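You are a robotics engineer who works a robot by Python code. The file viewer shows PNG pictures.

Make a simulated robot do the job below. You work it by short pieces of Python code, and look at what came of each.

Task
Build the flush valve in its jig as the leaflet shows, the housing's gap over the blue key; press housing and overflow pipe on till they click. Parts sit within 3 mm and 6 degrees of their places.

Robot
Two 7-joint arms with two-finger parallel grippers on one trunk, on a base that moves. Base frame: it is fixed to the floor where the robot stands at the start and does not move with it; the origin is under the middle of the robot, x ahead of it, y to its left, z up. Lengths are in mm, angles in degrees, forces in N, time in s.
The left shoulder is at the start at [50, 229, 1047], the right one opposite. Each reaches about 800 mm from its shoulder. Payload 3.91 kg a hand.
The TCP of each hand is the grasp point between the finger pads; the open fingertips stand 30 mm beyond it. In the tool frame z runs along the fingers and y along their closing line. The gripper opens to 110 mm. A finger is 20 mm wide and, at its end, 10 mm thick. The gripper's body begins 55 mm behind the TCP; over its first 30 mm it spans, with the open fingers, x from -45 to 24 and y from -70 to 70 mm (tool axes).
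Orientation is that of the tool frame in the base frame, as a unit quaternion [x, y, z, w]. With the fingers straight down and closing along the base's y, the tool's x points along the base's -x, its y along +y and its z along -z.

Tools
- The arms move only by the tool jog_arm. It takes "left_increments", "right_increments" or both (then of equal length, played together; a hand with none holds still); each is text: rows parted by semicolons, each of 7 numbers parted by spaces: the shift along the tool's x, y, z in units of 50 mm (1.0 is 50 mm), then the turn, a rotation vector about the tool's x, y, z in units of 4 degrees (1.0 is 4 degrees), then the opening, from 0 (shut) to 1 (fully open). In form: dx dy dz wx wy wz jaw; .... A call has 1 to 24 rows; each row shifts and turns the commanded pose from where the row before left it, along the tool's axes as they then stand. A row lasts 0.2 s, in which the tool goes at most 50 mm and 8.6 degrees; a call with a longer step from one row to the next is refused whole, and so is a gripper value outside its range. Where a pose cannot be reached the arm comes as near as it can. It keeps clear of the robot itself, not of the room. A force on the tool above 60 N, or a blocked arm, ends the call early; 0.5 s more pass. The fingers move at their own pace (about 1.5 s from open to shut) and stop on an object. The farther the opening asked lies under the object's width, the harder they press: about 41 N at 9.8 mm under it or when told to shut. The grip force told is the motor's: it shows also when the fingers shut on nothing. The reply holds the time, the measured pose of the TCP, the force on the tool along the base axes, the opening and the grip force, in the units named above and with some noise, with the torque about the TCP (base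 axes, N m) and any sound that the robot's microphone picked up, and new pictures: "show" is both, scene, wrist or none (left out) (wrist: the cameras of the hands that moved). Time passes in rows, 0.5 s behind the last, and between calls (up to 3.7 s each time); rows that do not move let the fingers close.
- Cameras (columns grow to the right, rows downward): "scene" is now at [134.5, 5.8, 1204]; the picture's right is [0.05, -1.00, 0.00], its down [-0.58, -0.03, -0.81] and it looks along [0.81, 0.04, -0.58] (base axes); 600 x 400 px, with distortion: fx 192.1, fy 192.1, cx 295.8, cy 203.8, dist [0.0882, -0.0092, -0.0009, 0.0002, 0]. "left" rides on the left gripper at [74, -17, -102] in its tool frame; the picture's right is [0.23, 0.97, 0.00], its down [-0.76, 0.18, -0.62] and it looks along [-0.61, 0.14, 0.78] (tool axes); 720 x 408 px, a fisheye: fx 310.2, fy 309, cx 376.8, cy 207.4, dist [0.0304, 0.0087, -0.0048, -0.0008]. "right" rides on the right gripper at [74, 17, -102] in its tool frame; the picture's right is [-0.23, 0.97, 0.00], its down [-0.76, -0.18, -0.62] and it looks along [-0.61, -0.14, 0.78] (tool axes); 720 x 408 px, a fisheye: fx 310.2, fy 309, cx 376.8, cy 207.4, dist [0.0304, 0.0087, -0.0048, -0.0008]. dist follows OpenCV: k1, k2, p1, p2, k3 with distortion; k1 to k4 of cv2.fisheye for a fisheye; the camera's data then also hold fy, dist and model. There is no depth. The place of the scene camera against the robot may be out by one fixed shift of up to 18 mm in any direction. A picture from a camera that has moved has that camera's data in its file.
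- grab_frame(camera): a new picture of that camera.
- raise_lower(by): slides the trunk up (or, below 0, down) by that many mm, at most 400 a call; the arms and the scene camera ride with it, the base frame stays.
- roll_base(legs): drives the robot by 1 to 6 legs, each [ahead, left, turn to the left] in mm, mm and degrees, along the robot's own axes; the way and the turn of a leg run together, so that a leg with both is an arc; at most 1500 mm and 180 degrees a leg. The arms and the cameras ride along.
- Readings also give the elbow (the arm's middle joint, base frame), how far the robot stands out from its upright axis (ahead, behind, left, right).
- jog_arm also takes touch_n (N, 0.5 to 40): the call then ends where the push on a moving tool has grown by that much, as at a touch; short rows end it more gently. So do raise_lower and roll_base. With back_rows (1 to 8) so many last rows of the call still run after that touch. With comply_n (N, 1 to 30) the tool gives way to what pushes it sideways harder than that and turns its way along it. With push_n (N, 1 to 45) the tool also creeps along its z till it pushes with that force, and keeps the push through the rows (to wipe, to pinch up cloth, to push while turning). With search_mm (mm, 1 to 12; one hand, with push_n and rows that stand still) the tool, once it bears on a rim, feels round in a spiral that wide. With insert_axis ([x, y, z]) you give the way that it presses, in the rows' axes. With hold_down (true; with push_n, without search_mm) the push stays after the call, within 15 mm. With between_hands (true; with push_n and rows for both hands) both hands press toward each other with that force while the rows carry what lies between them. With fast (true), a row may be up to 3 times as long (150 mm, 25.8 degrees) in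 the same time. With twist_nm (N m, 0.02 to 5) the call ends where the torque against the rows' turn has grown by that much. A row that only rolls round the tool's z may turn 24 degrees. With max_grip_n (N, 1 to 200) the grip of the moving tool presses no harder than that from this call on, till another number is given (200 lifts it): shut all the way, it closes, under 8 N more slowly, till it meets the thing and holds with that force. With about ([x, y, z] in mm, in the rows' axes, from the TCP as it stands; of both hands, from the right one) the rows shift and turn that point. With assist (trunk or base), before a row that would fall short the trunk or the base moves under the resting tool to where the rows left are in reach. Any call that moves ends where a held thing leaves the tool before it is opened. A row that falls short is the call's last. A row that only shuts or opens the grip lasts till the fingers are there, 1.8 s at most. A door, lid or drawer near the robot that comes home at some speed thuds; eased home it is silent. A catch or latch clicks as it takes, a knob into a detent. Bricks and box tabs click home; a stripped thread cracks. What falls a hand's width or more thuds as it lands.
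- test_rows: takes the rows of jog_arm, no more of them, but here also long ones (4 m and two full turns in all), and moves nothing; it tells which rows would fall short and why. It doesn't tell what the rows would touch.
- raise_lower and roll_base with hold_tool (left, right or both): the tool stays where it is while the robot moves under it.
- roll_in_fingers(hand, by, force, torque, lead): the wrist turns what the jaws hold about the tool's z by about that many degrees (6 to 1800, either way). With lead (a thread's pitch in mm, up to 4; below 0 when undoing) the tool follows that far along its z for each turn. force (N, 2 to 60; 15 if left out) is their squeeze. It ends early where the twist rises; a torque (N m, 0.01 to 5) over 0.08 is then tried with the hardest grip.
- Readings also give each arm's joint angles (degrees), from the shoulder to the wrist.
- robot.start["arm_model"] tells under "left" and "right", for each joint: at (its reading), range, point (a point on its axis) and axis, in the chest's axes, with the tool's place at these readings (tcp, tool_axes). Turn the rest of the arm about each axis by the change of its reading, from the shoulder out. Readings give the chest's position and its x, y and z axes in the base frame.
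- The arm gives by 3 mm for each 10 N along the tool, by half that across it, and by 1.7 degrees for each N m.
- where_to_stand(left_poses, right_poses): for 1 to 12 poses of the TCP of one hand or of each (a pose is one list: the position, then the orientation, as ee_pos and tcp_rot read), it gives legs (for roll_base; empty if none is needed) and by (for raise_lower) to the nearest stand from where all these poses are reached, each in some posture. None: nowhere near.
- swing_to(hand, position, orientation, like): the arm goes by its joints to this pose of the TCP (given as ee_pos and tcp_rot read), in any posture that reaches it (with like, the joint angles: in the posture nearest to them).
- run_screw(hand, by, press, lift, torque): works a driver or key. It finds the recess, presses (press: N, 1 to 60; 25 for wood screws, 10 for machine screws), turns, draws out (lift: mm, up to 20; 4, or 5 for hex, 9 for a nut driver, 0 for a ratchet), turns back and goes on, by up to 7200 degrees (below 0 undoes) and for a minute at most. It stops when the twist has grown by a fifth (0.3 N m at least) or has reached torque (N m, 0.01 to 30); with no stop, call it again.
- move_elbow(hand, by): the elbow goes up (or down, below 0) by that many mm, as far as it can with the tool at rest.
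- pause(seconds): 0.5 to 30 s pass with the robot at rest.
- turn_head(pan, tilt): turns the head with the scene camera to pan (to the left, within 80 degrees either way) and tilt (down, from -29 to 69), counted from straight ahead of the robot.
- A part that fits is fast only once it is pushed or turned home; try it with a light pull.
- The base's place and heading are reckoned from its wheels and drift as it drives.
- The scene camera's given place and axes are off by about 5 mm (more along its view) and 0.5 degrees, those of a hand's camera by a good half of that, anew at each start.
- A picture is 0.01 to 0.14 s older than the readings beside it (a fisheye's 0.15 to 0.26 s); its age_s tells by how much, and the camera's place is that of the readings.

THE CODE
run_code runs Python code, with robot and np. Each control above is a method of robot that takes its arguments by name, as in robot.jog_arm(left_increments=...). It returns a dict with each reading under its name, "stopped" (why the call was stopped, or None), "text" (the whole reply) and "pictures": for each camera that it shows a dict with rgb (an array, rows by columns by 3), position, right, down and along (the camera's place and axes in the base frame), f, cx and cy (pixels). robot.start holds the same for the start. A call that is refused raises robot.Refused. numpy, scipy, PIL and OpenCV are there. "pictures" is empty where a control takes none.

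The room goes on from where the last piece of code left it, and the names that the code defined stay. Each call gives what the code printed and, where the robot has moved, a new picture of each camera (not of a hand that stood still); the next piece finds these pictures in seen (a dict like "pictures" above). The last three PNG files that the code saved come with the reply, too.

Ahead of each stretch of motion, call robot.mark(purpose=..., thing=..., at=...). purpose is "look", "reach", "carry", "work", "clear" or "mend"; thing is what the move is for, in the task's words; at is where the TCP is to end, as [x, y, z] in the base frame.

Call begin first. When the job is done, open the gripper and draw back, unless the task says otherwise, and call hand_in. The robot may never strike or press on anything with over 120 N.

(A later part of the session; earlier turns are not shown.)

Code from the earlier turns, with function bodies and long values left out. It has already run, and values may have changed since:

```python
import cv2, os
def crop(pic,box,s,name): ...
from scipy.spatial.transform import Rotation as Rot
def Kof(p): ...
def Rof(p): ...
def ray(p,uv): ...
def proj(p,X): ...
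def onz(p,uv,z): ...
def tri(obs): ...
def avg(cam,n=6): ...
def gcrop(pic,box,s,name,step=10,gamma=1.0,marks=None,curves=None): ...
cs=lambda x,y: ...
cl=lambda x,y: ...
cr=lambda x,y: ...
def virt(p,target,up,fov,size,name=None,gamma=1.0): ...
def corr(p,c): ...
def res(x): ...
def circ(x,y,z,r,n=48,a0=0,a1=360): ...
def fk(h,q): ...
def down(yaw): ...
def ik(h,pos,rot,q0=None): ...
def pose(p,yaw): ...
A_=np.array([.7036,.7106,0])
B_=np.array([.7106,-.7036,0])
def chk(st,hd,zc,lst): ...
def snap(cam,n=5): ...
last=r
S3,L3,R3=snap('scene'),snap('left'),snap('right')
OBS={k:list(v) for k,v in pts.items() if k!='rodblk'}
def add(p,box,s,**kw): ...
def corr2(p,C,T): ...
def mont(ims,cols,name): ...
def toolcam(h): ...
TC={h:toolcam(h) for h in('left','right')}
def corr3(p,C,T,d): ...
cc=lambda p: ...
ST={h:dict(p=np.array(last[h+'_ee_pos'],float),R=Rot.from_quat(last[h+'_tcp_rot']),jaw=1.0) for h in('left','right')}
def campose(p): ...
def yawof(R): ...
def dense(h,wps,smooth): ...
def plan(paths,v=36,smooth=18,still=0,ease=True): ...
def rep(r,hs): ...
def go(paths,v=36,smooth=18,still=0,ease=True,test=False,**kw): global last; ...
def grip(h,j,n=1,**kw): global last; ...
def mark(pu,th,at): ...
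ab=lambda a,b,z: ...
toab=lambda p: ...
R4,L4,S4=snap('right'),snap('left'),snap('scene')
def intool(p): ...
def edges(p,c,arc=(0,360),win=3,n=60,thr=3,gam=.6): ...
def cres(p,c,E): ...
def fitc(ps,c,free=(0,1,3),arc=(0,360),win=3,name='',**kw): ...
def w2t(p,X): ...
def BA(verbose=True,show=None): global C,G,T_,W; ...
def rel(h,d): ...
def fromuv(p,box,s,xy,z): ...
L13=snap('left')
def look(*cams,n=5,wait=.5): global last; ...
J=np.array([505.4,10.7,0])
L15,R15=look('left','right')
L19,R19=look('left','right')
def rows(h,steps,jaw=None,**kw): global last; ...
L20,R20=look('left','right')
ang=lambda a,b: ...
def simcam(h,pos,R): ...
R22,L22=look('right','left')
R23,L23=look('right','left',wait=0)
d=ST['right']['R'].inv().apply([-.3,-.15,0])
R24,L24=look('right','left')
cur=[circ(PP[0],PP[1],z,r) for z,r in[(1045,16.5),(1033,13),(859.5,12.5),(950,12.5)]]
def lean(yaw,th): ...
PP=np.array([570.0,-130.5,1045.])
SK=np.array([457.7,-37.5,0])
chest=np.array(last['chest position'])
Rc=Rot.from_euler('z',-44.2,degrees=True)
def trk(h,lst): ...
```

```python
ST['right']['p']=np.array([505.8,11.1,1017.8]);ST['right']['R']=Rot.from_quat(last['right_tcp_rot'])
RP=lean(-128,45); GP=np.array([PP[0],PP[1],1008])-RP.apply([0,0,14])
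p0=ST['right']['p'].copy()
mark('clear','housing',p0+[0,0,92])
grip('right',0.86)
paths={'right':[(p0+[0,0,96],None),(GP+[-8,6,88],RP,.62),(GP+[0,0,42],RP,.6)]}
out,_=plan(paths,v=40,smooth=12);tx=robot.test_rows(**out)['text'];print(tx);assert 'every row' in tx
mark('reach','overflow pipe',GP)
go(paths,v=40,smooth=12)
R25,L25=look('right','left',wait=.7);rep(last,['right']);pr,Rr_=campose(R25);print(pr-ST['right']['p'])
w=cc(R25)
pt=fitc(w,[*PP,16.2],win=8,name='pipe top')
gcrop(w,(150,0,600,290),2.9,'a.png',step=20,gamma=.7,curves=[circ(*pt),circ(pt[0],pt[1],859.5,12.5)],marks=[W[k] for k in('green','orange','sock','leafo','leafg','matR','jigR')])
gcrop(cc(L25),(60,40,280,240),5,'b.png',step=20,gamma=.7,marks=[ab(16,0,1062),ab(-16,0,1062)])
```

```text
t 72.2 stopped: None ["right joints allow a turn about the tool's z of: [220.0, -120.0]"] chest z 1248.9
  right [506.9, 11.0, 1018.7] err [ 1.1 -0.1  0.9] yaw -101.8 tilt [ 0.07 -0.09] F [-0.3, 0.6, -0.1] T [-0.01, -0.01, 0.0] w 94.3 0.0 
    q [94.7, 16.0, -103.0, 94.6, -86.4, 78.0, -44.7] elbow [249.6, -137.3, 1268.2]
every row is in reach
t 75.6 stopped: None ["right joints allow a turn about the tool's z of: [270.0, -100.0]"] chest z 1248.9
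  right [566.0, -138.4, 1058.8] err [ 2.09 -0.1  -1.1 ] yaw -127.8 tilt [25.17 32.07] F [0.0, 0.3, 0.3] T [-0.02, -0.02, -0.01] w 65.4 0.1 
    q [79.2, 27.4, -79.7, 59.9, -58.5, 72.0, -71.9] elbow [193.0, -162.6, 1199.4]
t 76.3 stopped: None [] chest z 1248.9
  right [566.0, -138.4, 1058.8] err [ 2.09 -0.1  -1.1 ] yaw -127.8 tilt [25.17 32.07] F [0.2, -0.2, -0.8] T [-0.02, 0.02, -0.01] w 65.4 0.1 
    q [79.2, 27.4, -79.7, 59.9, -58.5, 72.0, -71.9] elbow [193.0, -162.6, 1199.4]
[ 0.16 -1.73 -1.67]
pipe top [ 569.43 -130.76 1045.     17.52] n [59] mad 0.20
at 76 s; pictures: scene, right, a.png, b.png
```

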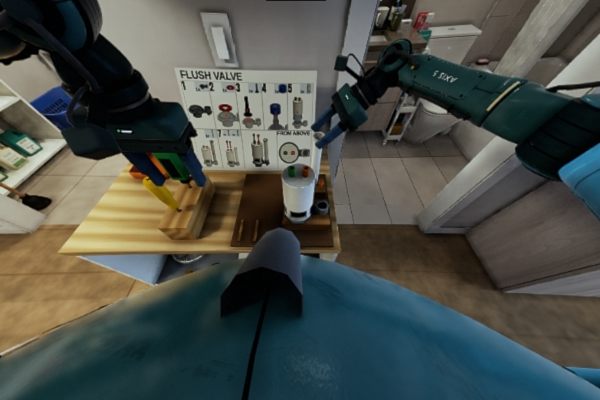

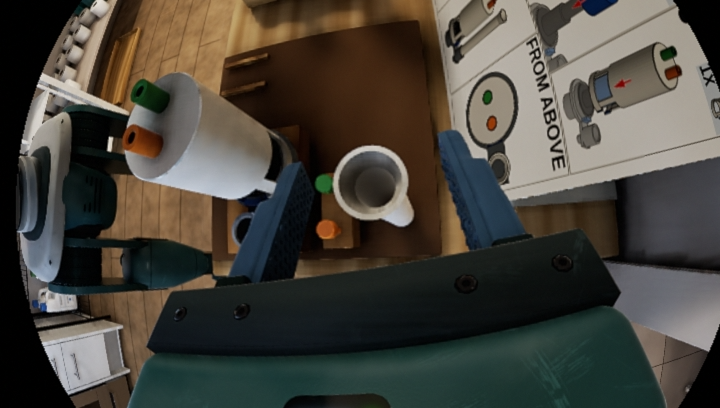

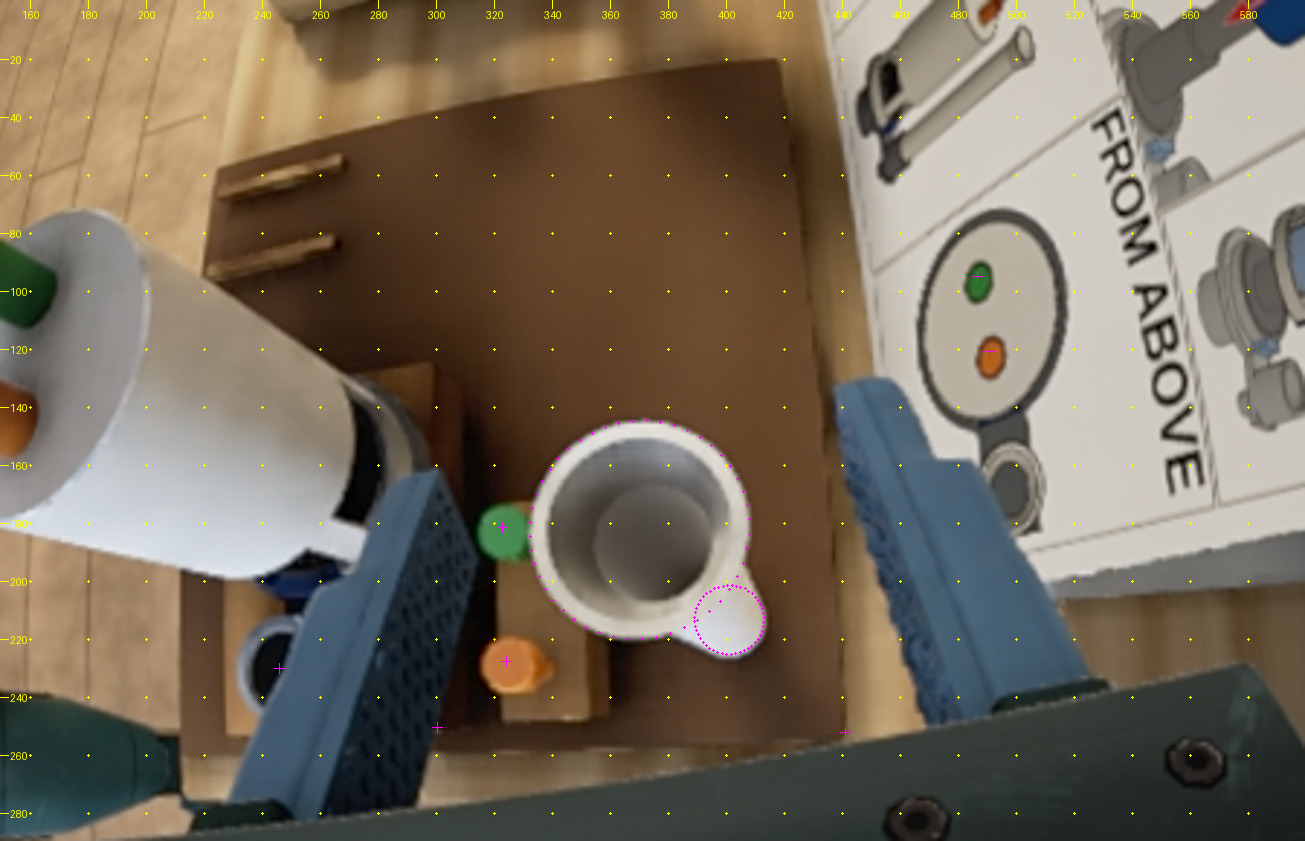

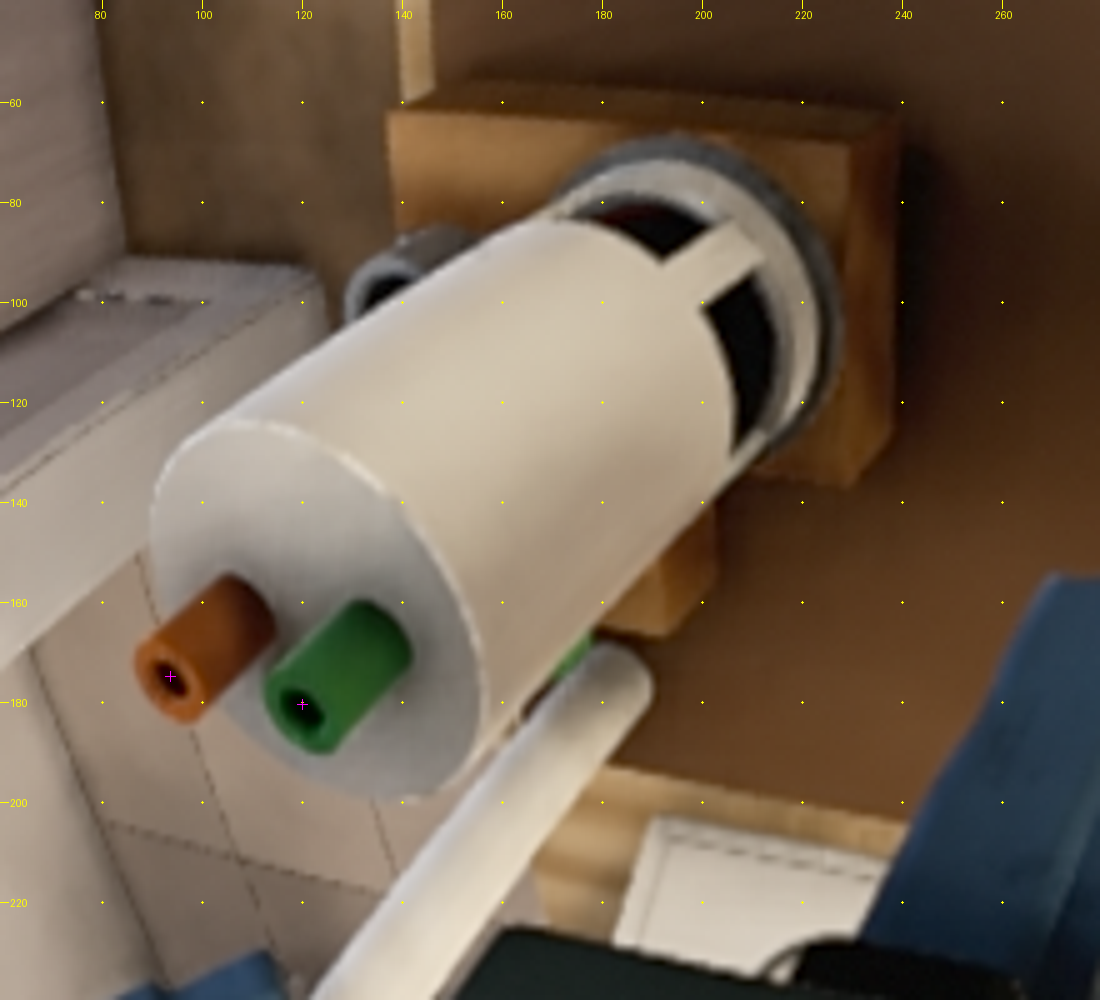

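```python
def inlev(p,th):
    q=intool(p); M=Rot.from_euler('y',th,degrees=True).as_matrix()
    for k in('position','right','down','along'): q[k]=M@q[k]
    return q
t=inlev(R25,45)
pt=fitc(t,[10,0,14,17.5],win=5,name='pipe top lev')
D=down(-128)
corr_=D.apply([pt[0]-9.9,pt[1],0])*.6
go({'right':[(GP+corr_,RP,.42)]},v=16)
R26=look('right');rep(last,['right']);t=inlev(R26,45)
pt=fitc(t,[10,0,-27.5,17.5],win=5,name='pipe top lev')
pb=fitc(t,[10,0,158,12.5],win=3,arc=(70,220),free=(0,1),name='pipe bottom lev')
gcrop(t,(280,90,460,260),6,'a.png',step=0,gamma=.8,curves=[circ(*pt),circ(*pb)])
```

```text
pipe top lev [10.64 -1.6  14.   17.62] n [59] mad 0.19
t 77.6 stopped: None ["right joints allow a turn about the tool's z of: [270.0, -100.0]"] chest z 1248.4
  right [564.0, -137.7, 1017.9] err [ 0.58 -0.34  0.  ] yaw -127.8 tilt [25.   32.14] F [-0.6, 0.3, 0.8] T [-0.02, 0.0, 0.03] w 46.2 0.0 
    q [76.1, 26.4, -82.0, 57.7, -57.7, 69.0, -76.0] elbow [195.0, -154.3, 1182.9]
t 78.1 stopped: None [] chest z 1248.4
  right [563.9, -137.7, 1018.1] err [ 0.48 -0.34  0.2 ] yaw -127.8 tilt [25.   32.14] F [-0.4, 0.5, 0.4] T [0.01, 0.0, -0.01] w 46.2 0.1 
    q [76.1, 26.5, -82.0, 57.8, -57.7, 69.0, -75.9] elbow [196.2, -154.9, 1183.1]
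pipe top lev [ 10.65  -0.69 -27.5   17.68] n [60] mad 0.20
pipe bottom lev [  8.19  -0.53 158.    12.5 ] n [60] mad 0.21
at 78 s; pictures: scene, right, a.png
```

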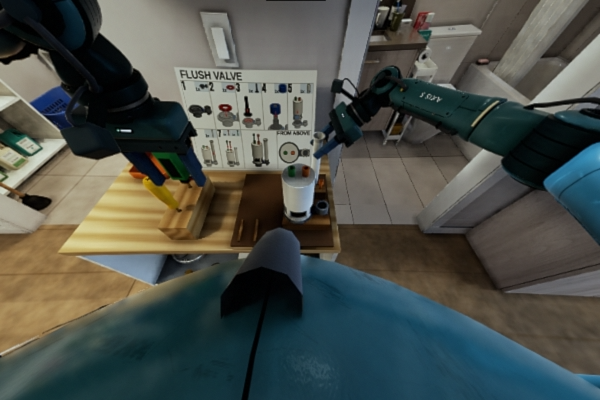

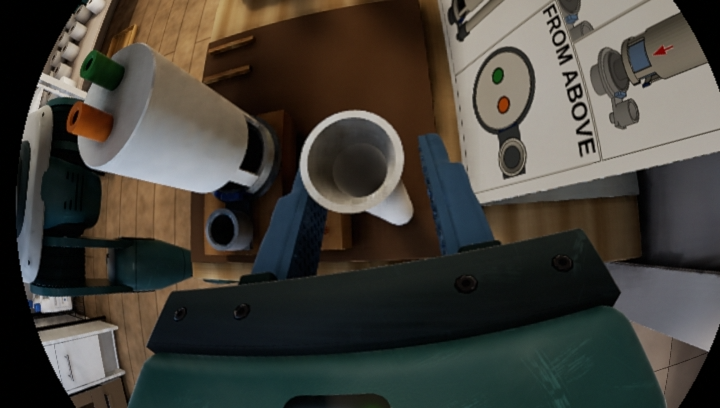

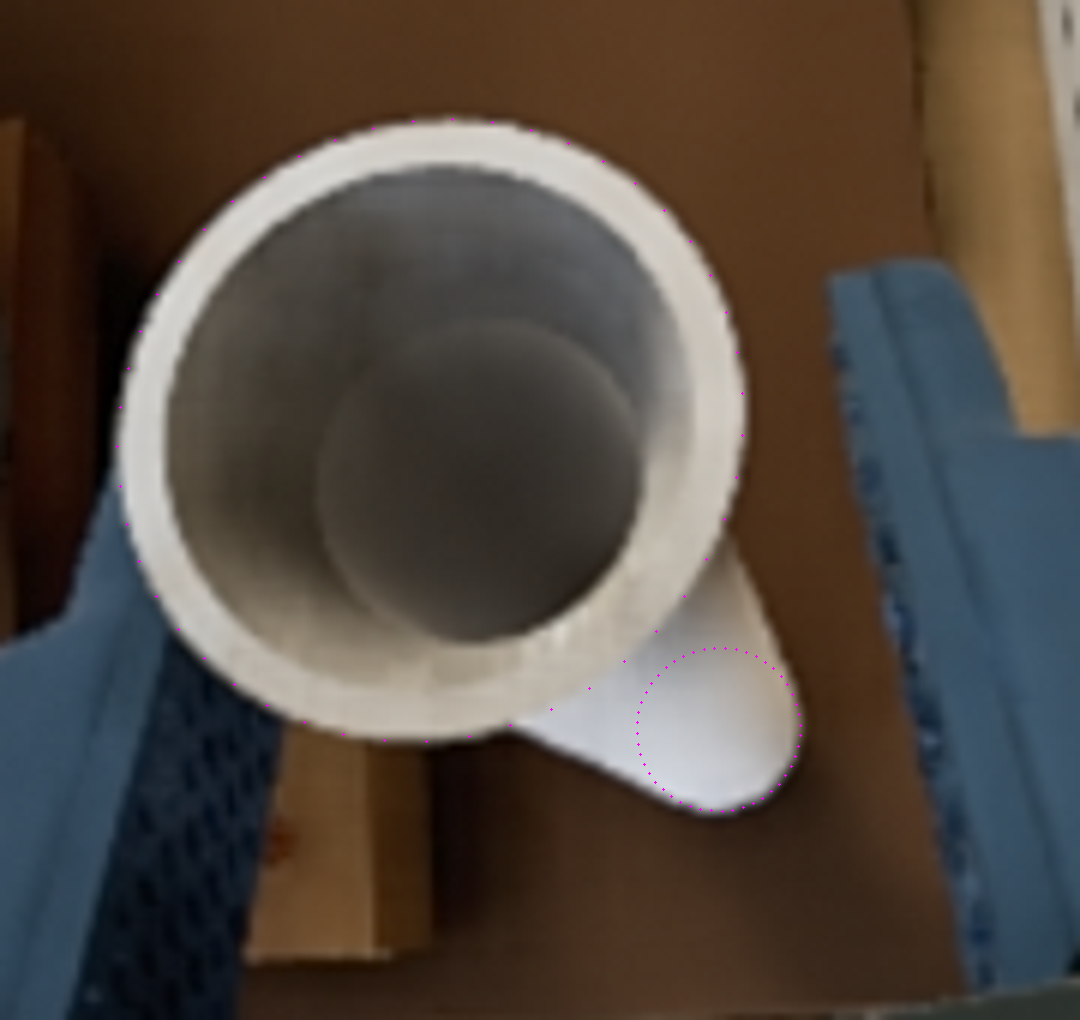

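```python
grip('right',0.0); assert 20<last['right_gripper_width']<28
p0=ST['right']['p'].copy(); dS=SK-[569.5,-130.6,0]
PS=p0+dS
mark('carry','overflow pipe',PS+[0,0,38])
go({'right':[(p0+[0,0,84]-4*B_,None),(PS+[0,0,92]+50*B_-3*A_,None),(PS+[0,0,90],None),(PS+[0,0,72],None)]},v=28,smooth=9)
R27,L27=look('right','left',wait=.7);rep(last,['right']);t=inlev(R27,45);pr,Rr_=campose(R27);print(pr-ST['right']['p'])
pt=fitc(t,[10,0,-27.5,17.6],win=5,name='pipe top lev')
zs=ST['right']['p'][2]-922
gcrop(t,(365,180,435,250),15,'a.png',step=0,gamma=.7,curves=[circ(*pb),circ(pb[0],pb[1],zs,18)])
gcrop(cc(L27),(80,50,220,190),7,'b.png',step=20,gamma=.7)
```

```text
t 78.8 stopped: None ["right joints allow a turn about the tool's z of: [270.0, -100.0]"] chest z 1248.4
  right [563.9, -137.8, 1018.1] err [ 0.48 -0.44  0.2 ] yaw -127.8 tilt [25.   32.14] F [0.1, -0.7, 1.1] T [-0.01, 0.05, 0.03] w 24.5 40.9 
    q [76.1, 26.5, -82.0, 57.7, -57.7, 69.0, -75.9] elbow [196.2, -154.9, 1183.1]
t 81.5 stopped: None ["right joints allow a turn about the tool's z of: [260.0, -120.0]"] chest z 1249.2
  right [451.5, -42.5, 1087.6] err [-0.12  1.76 -2.3 ] yaw -127.8 tilt [25.07 32.16] F [0.0, -0.5, -1.0] T [0.01, -0.01, 0.01] w 24.5 41.0 
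    q [80.6, 50.9, -82.8, 106.0, -62.5, 59.1, -50.7] elbow [67.0, -182.5, 1217.1]
t 82.2 stopped: None [] chest z 1249.1
  right [451.7, -42.6, 1087.9] err [ 0.08  1.66 -2.  ] yaw -127.8 tilt [25.   32.14] F [-0.1, -0.4, 1.1] T [0.04, 0.01, 0.02] w 24.5 40.5 
    q [80.6, 50.8, -82.8, 106.0, -62.4, 59.2, -50.7] elbow [69.6, -183.4, 1216.9]
[-0.47  0.45 -0.77]
pipe top lev [ 10.59  -0.07 -27.5   17.64] n [59] mad 0.21
at 82 s; pictures: scene, right, a.png, b.png
```

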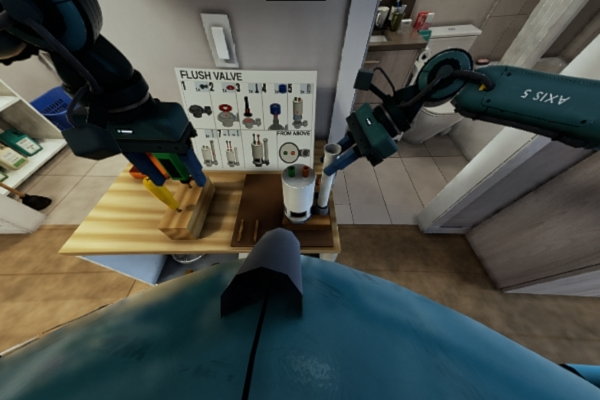

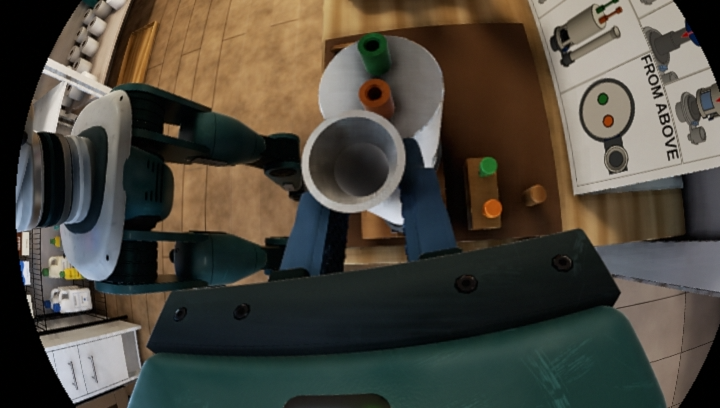

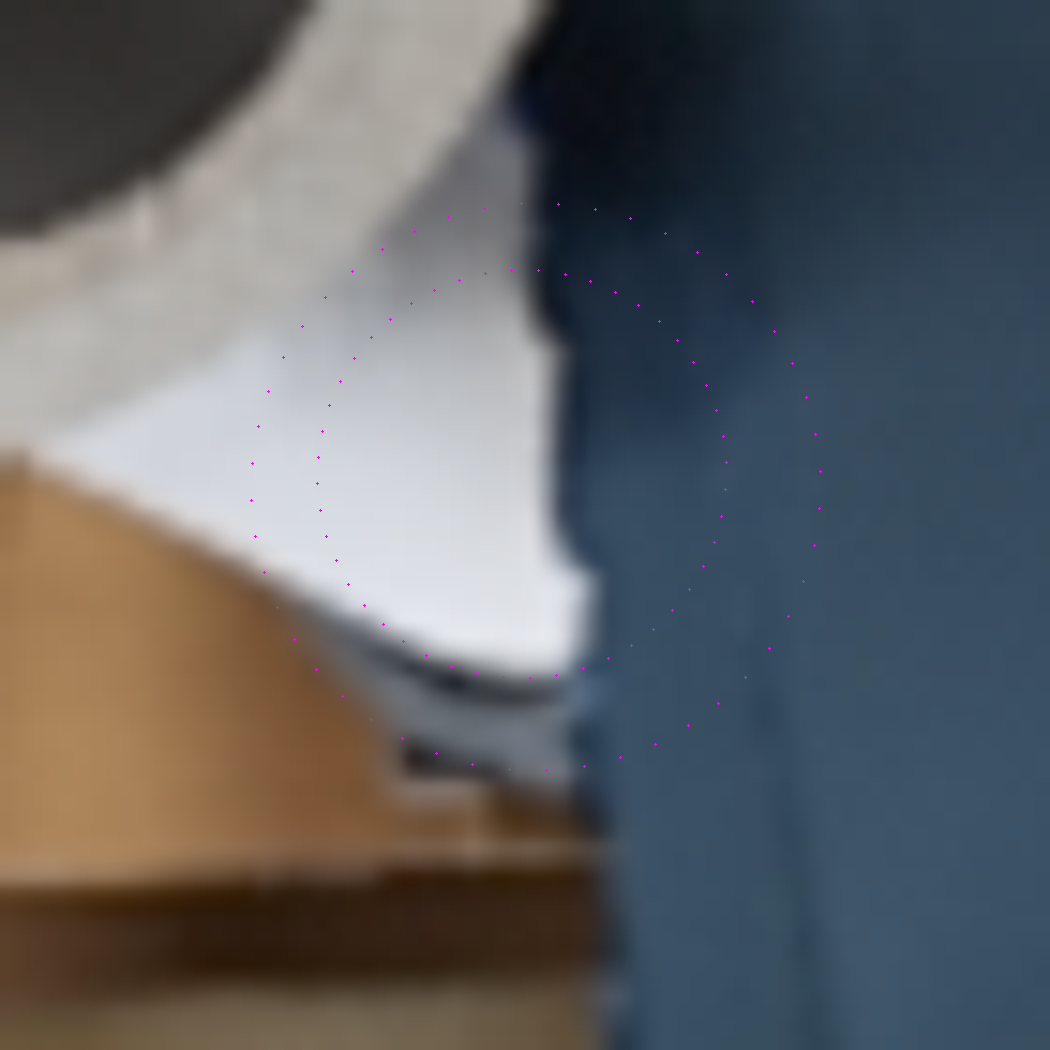

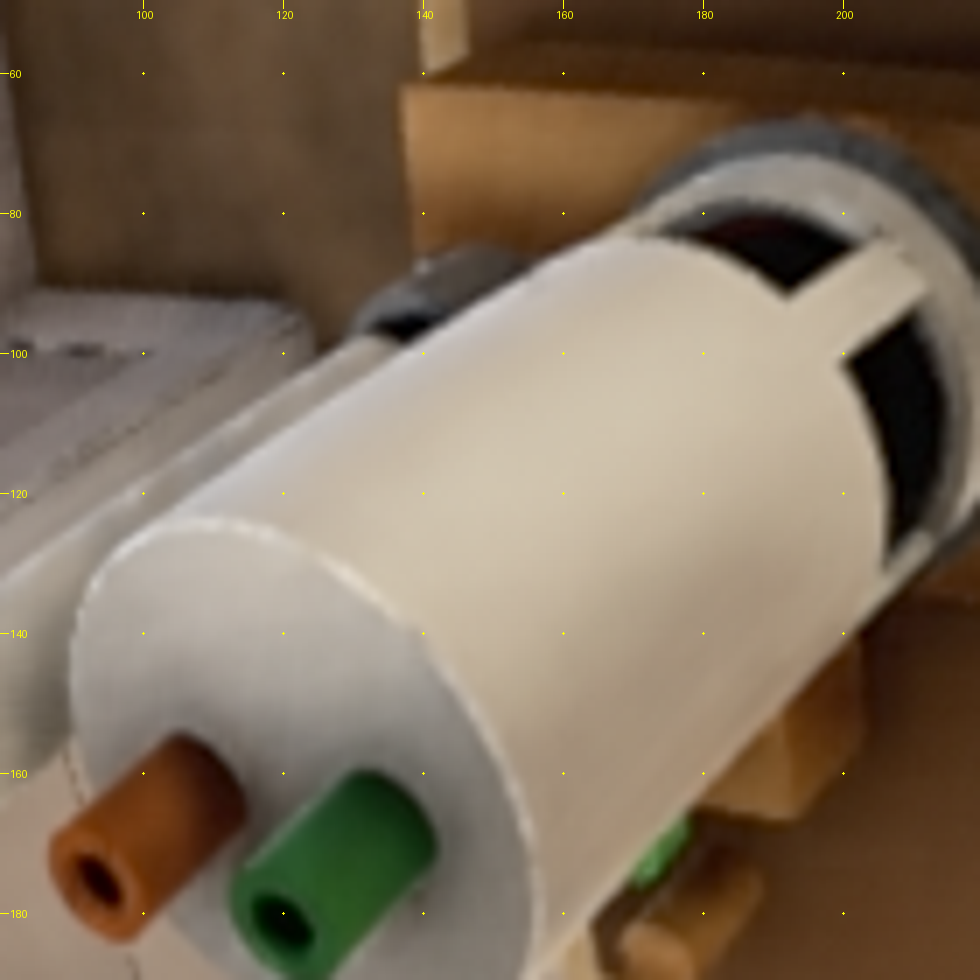

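```python
g=fitc(t,[*onz(t,(372,45),27),8.5],win=3,name='g',arc=(-130,110));o=fitc(t,[*onz(t,(374,92),27),8.5],win=3,name='o',arc=(-130,110))
gh=fitc(t,[*g[:2],28,4.2],win=3,name='gh');oh=fitc(t,[*o[:2],28,4.2],win=3,name='oh')
d=(o-g)[:2];print(np.linalg.norm(d),np.degrees(np.arctan2(d[1],d[0])))
a=np.radians(-134.7+127.8); d=np.array([-np.cos(a),np.sin(a)]); print('socket axis at sleeve height',(g+o)[:2]/2+68*d)
w=cc(L27); w25=cc(L25)
sk=fitc(w25,[457.7,-37.5,921,12.85],win=2.5,arc=(60,190),free=(0,1),name='sock by left')
print(toab(sk[:3]))
mont([gcrop(p,(105,75,165,125),11,None,step=0,gamma=.8,curves=[circ(*sk),circ(sk[0],sk[1],931,12.5),circ(sk[0],sk[1],960,12.5)]) for p in(w25,w)],2,'b.png')
```

```text
g [93.23 10.96 27.    8.42] n [55] mad 0.27
o [61.24  7.05 27.    8.54] n [60] mad 0.20
gh [92.78 10.76 28.    3.99] n [54] mad 0.09
oh [61.16  6.8  28.    3.85] n [59] mad 0.19
32.22227247623141 -173.02735287438773
socket axis at sleeve height [9.73 0.83]
sock by left [458.5  -36.6  921.    12.85] n [39] mad 0.11
[-66.61  -0.05 921.  ]
at 82 s; pictures: b.png
```

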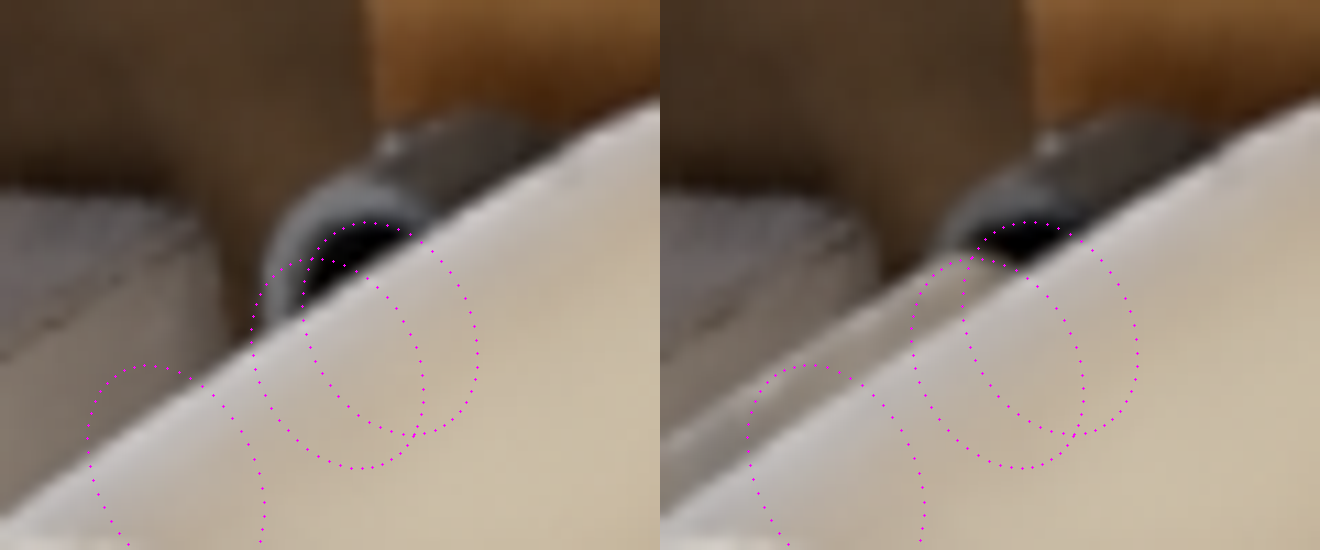

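```python
def wrows(h,steps,**kw):
    Ri=ST[h]['R'].inv(); return rows(h,[tuple(Ri.apply(s)) for s in steps],**kw)
ST['right']['R']=Rot.from_quat(last['right_tcp_rot'])
mark('work','overflow pipe',PS+[0,0,38])
wrows('right',[D.apply([0,.6,2]),(0,0,-2)]+[(0,0,-1.6)]*6+[(0,0,-2)]*14,touch_n=5)
R28,L28=look('right','left');rep(last,['right']);t=inlev(R28,45)
pt=fitc(t,[10,0,-27.5,17.6],win=5,name='pipe top lev')
gcrop(t,(280,0,480,260),4,'a.png',step=0,gamma=.7,curves=[circ(*pb)])
gcrop(cc(L28),(40,50,240,200),6,'b.png',step=20,gamma=.7)
```

```text
t 86.8 stopped: stopped in row 21 (right hand): the force on the tool changed by as much as was asked; the commanded pose now lies on the row's line, as far along as the tool got ["right joints allow a turn about the tool's z of: [270.0, -120.0]", 'heard: snap', "stopped in row 21 (right hand): the force on the tool changed by as much as was asked; the commanded pose now lies on the row's line, as far along as the tool got"] chest z 1249.1
  right [451.3, -44.8, 1055.7] err [-0.8  -0.17  7.4 ] yaw -127.8 tilt [24.92 32.12] F [-0.3, -0.2, -0.2] T [0.02, 0.04, 0.04] w 24.5 41.3 
    q [76.7, 50.5, -83.9, 104.8, -64.3, 56.8, -53.5] elbow [71.6, -182.2, 1202.4]
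t 87.4 stopped: None [] chest z 1249.1
  right [451.3, -44.8, 1055.7] err [0. 0. 0.] yaw -127.8 tilt [24.92 32.12] F [-0.6, -0.3, -0.4] T [0.04, 0.05, -0.03] w 24.5 40.4 
    q [76.7, 50.5, -83.9, 104.8, -64.3, 56.8, -53.5] elbow [71.6, -182.2, 1202.4]
pipe top lev [ 10.62  -0.05 -27.5   17.64] n [59] mad 0.18
at 87 s; pictures: scene, right, a.png, b.png
```

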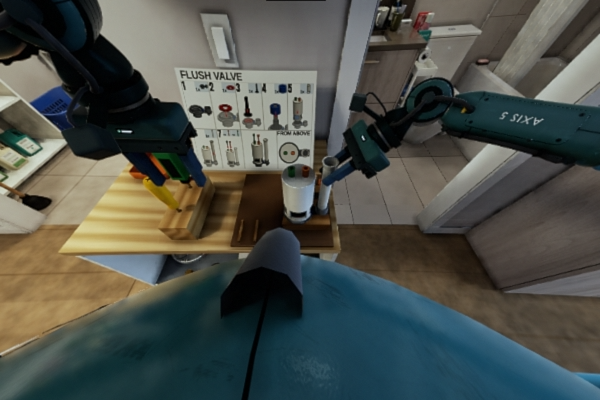

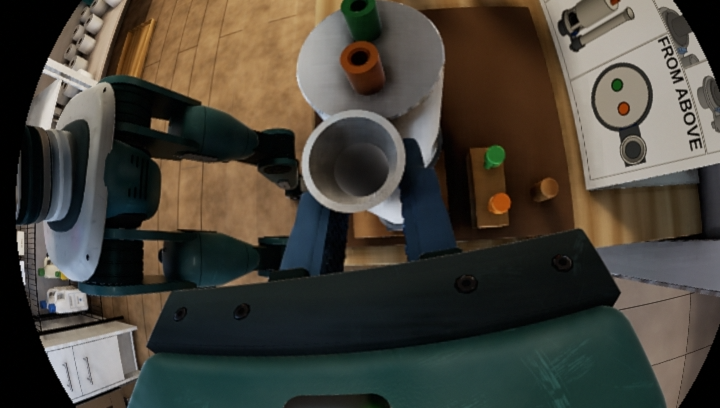

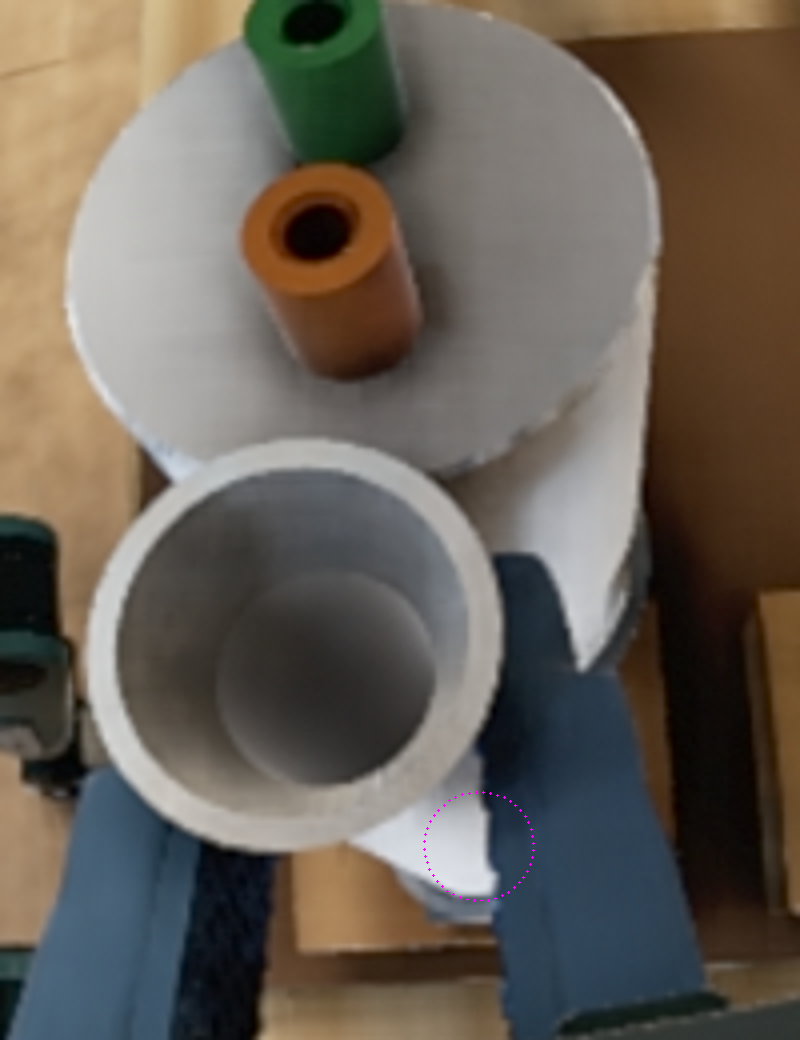

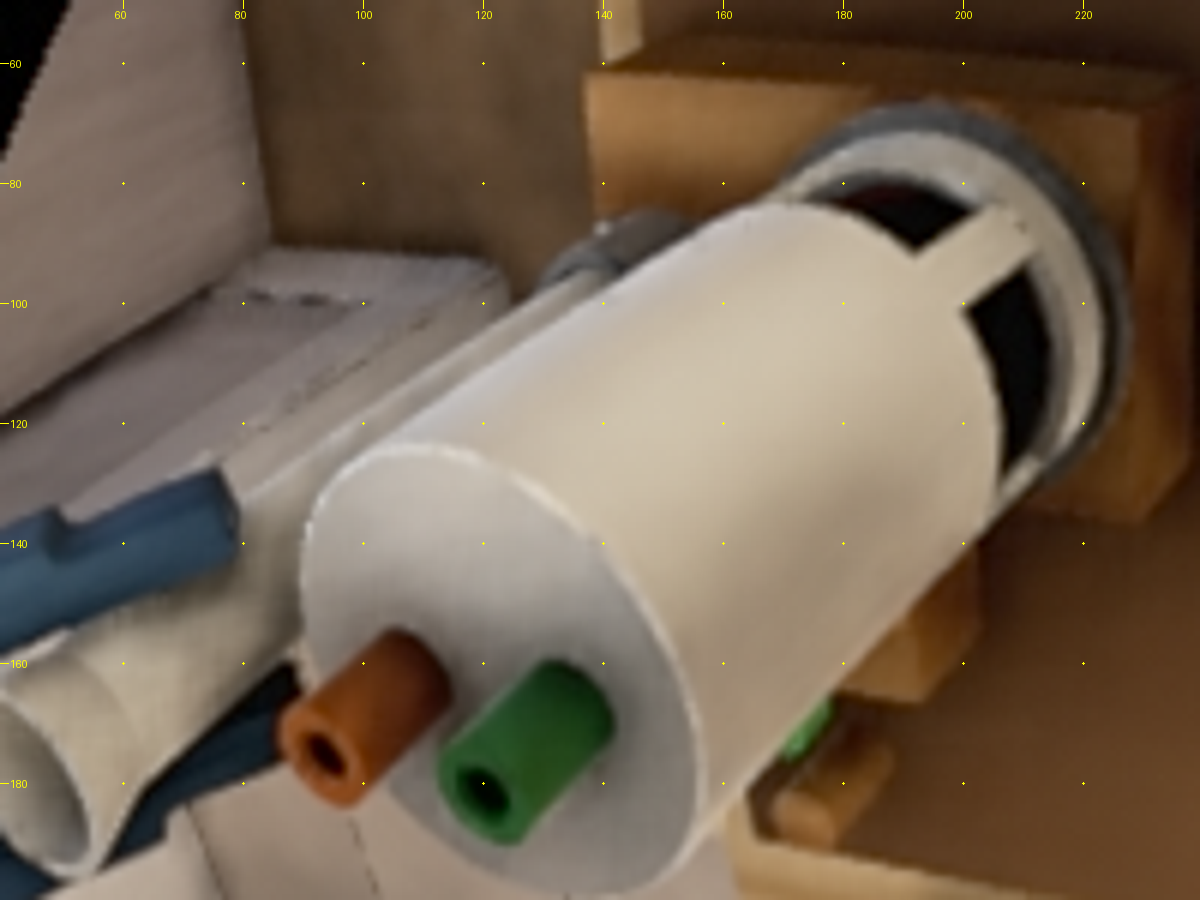

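```python
def shift(a,b,box):
    f=lambda p:cv2.cvtColor(p['rgbf'][box[1]:box[3],box[0]:box[2]].astype(np.float32),cv2.COLOR_RGB2GRAY)
    M=np.eye(2,3,dtype=np.float32); _,M=cv2.findTransformECC(f(a),f(b),M,cv2.MOTION_TRANSLATION); return M[:,2]
wrows('right',[(0,0,1.2),(0,0,1.0)]+[(0,0,0)]*3)
R29,L29=look('right','left',wait=0)
print('left cam: sleeves',shift(L28,L29,(95,145,150,195)),'rails',shift(L28,L29,(280,30,360,110)))
print('right cam: sleeves',shift(R28,R29,(330,5,400,100)),'rods',shift(R28,R29,(465,135,570,230)))
wrows('right',[(0,0,-1.5)]*6,touch_n=11)
R30,L30=look('right','left');rep(last,['right'])
print('left cam: sleeves',shift(L25,L30,(95,145,150,195)),'foot',shift(L25,L30,(175,62,232,130)),'rails',shift(L25,L30,(280,30,360,110)))
```

```text
t 88.4 stopped: None ["right joints allow a turn about the tool's z of: [270.0, -120.0]"] chest z 1249.1
  right [451.5, -43.4, 1056.8] err [ 0.2  1.4 -1.1] yaw -127.9 tilt [24.82 31.95] F [0.1, 0.7, -2.4] T [-0.08, 0.17, 0.01] w 24.5 41.0 
    q [77.1, 50.3, -83.9, 104.9, -64.5, 57.1, -53.0] elbow [71.7, -184.8, 1202.9]
left cam: sleeves [-0.16  0.58] rails [ 0.02 -0.02]
right cam: sleeves [-0.1  -0.19] rods [-0.52  0.15]
t 90.2 stopped: stopped in row 6 (right hand): the force on the tool changed by as much as was asked; the commanded pose now lies on the row's line, as far along as the tool got ["right joints allow a turn about the tool's z of: [270.0, -120.0]", "stopped in row 6 (right hand): the force on the tool changed by as much as was asked; the commanded pose now lies on the row's line, as far along as the tool got"] chest z 1249.0
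  right [452.3, -43.3, 1056.0] err [1.  1.5 7.1] yaw -127.8 tilt [24.92 32.12] F [-1.8, -0.5, 0.7] T [0.04, 0.1, 0.05] w 24.5 41.0 
    q [76.6, 50.3, -83.7, 104.7, -64.5, 57.0, -53.4] elbow [74.1, -183.4, 1202.2]
t 90.8 stopped: None [] chest z 1249.1
  right [452.3, -43.4, 1056.0] err [ 0.  -0.1  0. ] yaw -127.8 tilt [24.92 32.12] F [-1.6, -0.6, 0.1] T [0.0, 0.05, 0.04] w 24.5 40.8 
    q [76.7, 50.3, -83.7, 104.7, -64.5, 57.0, -53.4] elbow [74.1, -183.4, 1202.2]
left cam: sleeves [ 0.3 -0. ] foot [ 0.2  -0.14] rails [0.13 0.04]
at 91 s; pictures: scene
```

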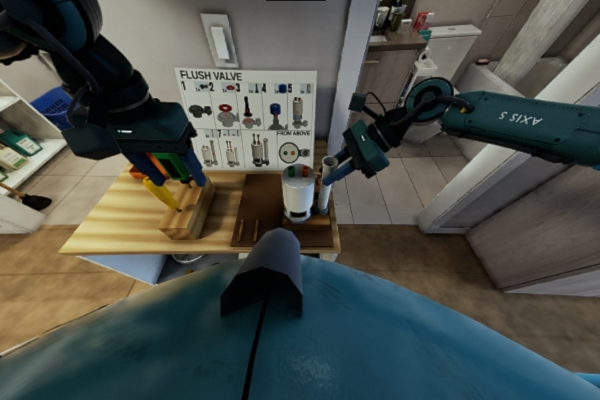

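```python
def boxp(x,y,z,s=4):
    g=[np.linspace(a,b,max(2,int(abs(b-a)/s)+1)) for a,b in(x,y,z)]; return np.stack(np.meshgrid(*g),-1).reshape(-1,3)
tcR=TC['right']
CAM=tcR['position']+boxp((-23,23),(-23,23),(-26,3))@Rof(tcR)
BODY=np.r_[boxp((-45,24),(-70,70),(-85,-55)),boxp((-50,32),(-76,76),(-130,-85)),boxp((-40,40),(-40,40),(-200,-130),8),boxp((30,85),(0,30),(-150,-115))]
def hand_pts(w):
    f=[boxp((-10,10),(s*w/2,s*(w/2+10)),(8,30),2) for s in(1,-1)]+[boxp((-10,10),(s*w/2,s*(w/2+17)),(-55,8),3) for s in(1,-1)]
    return {'fingers':np.concatenate(f),'body':BODY,'cam':CAM}
def dcyl(P,c):
    x,y,r,z0,z1=c; dr=np.hypot(P[:,0]-x,P[:,1]-y)-r; dz=np.maximum(P[:,2]-z1,z0-P[:,2])
    return (np.hypot(np.maximum(dr,0),np.maximum(dz,0))+np.minimum(np.maximum(dr,dz),0)).min()
OB={'housing':(*J[:2],40,890,1041),'gs':(*ab(16,0,0)[:2],8.5,1040,1063),'os':(*ab(-16,0,0)[:2],8.5,1040,1063),'pipe':(*SK[:2],12.5,900,1083),'funnel':(*SK[:2],17.7,1072,1083),'peg':(569.5,-130.6,9,860,905),'green':(*W['green'][:2],8,890,931),'orange':(*W['orange'][:2],8,890,931)}
def clear(p,R,w,skip=()):
    o={}
    for n_,P_ in hand_pts(w).items():
        Q=p+R.apply(P_)
        for k,c in OB.items():
            if k not in skip: o[n_+'-'+k]=dcyl(Q,c)
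    return o
def pclear(wps,smooth=10,skip=(),t0=0):
    at,_=dense('right',wps,smooth); best={}
    for t_ in np.linspace(t0,1,40):
        p,R,j=at(t_)
        for k,v in clear(p,R,max(j*110,15),skip).items():
            if v<best.get(k,(1e9,))[0]: best[k]=(round(v,1),round(t_,2))
    print(sorted([(float(v[0]),float(v[1]),k) for k,v in best.items()])[:6])
for yw in(-82,-95,-105,-115):
  for th in(17,22):
    RR=lean(yw,th)
    for k in('orange','green'):
        o=clear(W[k]-[0,0,6]-RR.apply([0,0,22]),RR,32,(k,)); print(yw,th,k,sorted([(round(float(v),1),n_) for n_,v in o.items()])[:3])
```

```text
-82 17 orange [(5.5, 'fingers-green'), (17.4, 'cam-housing'), (28.2, 'cam-os')]
-82 17 green [(5.0, 'fingers-orange'), (14.1, 'cam-housing'), (26.4, 'cam-gs')]
-82 22 orange [(5.1, 'fingers-green'), (28.7, 'cam-housing'), (31.8, 'fingers-peg')]
-82 22 green [(3.6, 'fingers-orange'), (19.9, 'cam-housing'), (33.2, 'fingers-housing')]
-95 17 orange [(10.7, 'fingers-green'), (18.2, 'cam-housing'), (28.4, 'fingers-peg')]
-95 17 green [(9.8, 'fingers-orange'), (16.4, 'body-pipe'), (16.4, 'cam-housing')]
-95 22 orange [(10.3, 'fingers-green'), (28.7, 'fingers-peg'), (29.3, 'cam-housing')]
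-95 22 green [(8.7, 'fingers-orange'), (23.3, 'cam-housing'), (24.6, 'body-pipe')]
-105 17 orange [(14.7, 'fingers-green'), (21.8, 'cam-housing'), (27.6, 'fingers-peg')]
-105 17 green [(6.6, 'body-pipe'), (8.5, 'body-funnel'), (13.7, 'fingers-orange')]
-105 22 orange [(14.3, 'fingers-green'), (27.7, 'fingers-peg'), (32.0, 'cam-housing')]
-105 22 green [(12.5, 'fingers-orange'), (13.0, 'body-pipe'), (18.8, 'body-funnel')]
-115 17 orange [(17.7, 'fingers-green'), (18.5, 'body-pipe'), (23.2, 'body-funnel')]
-115 17 green [(-0.2, 'body-funnel'), (4.2, 'body-pipe'), (16.1, 'body-housing')]
-115 22 orange [(17.3, 'fingers-green'), (25.4, 'body-pipe'), (28.0, 'fingers-peg')]
-115 22 green [(4.5, 'body-pipe'), (6.3, 'body-funnel'), (15.2, 'fingers-orange')]
at 91 s; pictures: none, as the robot has not moved
```

```python
ST['right']['p']=np.array([451.7,-44.2,1056.2]);ST['right']['R']=Rot.from_quat(last['right_tcp_rot'])
RR=lean(-95,18); GO=W['orange']+[0,0,-5.5]-RR.apply([0,0,22])
p0=ST['right']['p'].copy(); j0=ST['right']['jaw']; ST['right']['jaw']=.47
wps=[(p0+RP.apply([-12,0,-48])-14*A_,RP,.5),(GO+[0,0,95]-32*A_,lean(-100,24),.34),(GO+[0,0,28],RR,.28)]
pclear(wps,10); print(toab(wps[0][0]))
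go({'right':wps},test=True,smooth=10)
ST['right']['jaw']=j0
```

```text
[(9.2, 0.0, 'fingers-funnel'), (11.0, 0.0, 'fingers-housing'), (12.7, 0.05, 'fingers-pipe'), (14.4, 1.0, 'fingers-orange'), (20.5, 1.0, 'fingers-green'), (28.8, 0.0, 'fingers-os')]
[-132.93    5.43 1081.66]
every row is in reach
at 91 s; pictures: scene
```

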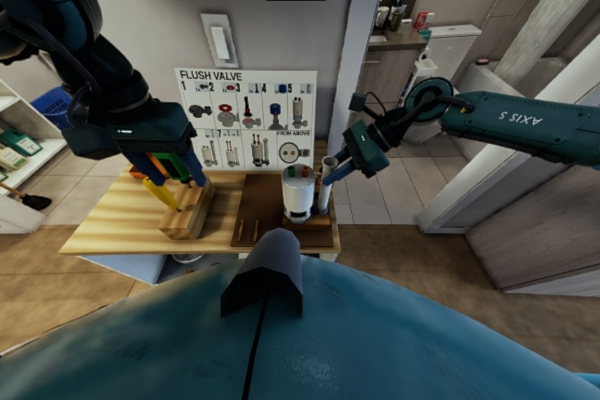

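```python
mark('clear','overflow pipe',wps[0][0])
grip('right',.47)
mark('reach','orange rod',GO)
go({'right':wps},v=34,smooth=10)
R31,L31=look('right','left',wait=.7);rep(last,['right']);t=inlev(R31,18);pr,Rr_=campose(R31);print(pr-ST['right']['p'])
HX=22*np.sin(np.radians(18)); HZ=22*np.cos(np.radians(18))-5.5
hd=fitc(t,[HX,0,HZ+28,7.7],win=6,name='head',arc=(-140,60));print(HX,HZ)
print('left cam: sleeves',shift(L25,L31,(95,145,150,195)),'foot',shift(L25,L31,(175,62,232,130)),'rails',shift(L25,L31,(280,30,360,110)))
gcrop(t,(300,90,460,230),7,'a.png',step=0,gamma=.7,curves=[circ(*hd),circ(hd[0],hd[1],hd[2]+37,3)])
```

```text
t 91.5 stopped: None ["right joints allow a turn about the tool's z of: [270.0, -120.0]"] chest z 1249.1
  right [452.4, -42.8, 1054.4] err [ 0.7  1.4 -1.8] yaw -127.9 tilt [25.37 31.77] F [0.2, 0.1, -0.9] T [-0.01, 0.04, -0.05] w 51.4 0.1 
    q [76.7, 50.5, -83.9, 105.4, -65.2, 56.2, -52.7] elbow [69.4, -185.9, 1202.2]
t 94.3 stopped: None ["right joints allow a turn about the tool's z of: [280.0, -80.0]"] chest z 1247.0
  right [515.0, -105.6, 972.6] err [-0.92 -0.57 -1.36] yaw -95.0 tilt [ 1.82 17.46] F [0.5, -0.5, 0.2] T [-0.03, 0.0, 0.01] w 31.1 0.2 
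    q [81.2, 23.4, -92.9, 68.6, -77.3, 79.3, -86.3] elbow [212.2, -149.3, 1201.3]
t 95.0 stopped: None [] chest z 1247.1
  right [514.9, -105.6, 973.0] err [-1.02 -0.57 -0.96] yaw -95.1 tilt [ 1.75 17.55] F [0.0, 0.1, -0.3] T [-0.01, -0.02, 0.04] w 31.1 0.0 
    q [81.2, 23.4, -92.8, 68.7, -77.3, 79.3, -86.2] elbow [214.1, -152.5, 1202.5]
[-0.58 -0.8  -0.45]
head [ 7.69 -0.53 43.42  8.15] n [57] mad 0.15
6.798373876248843 15.423243358493377
left cam: sleeves [1.16 0.33] foot [ 0.12 -0.24] rails [0.05 0.08]
at 95 s; pictures: scene, right, a.png
```

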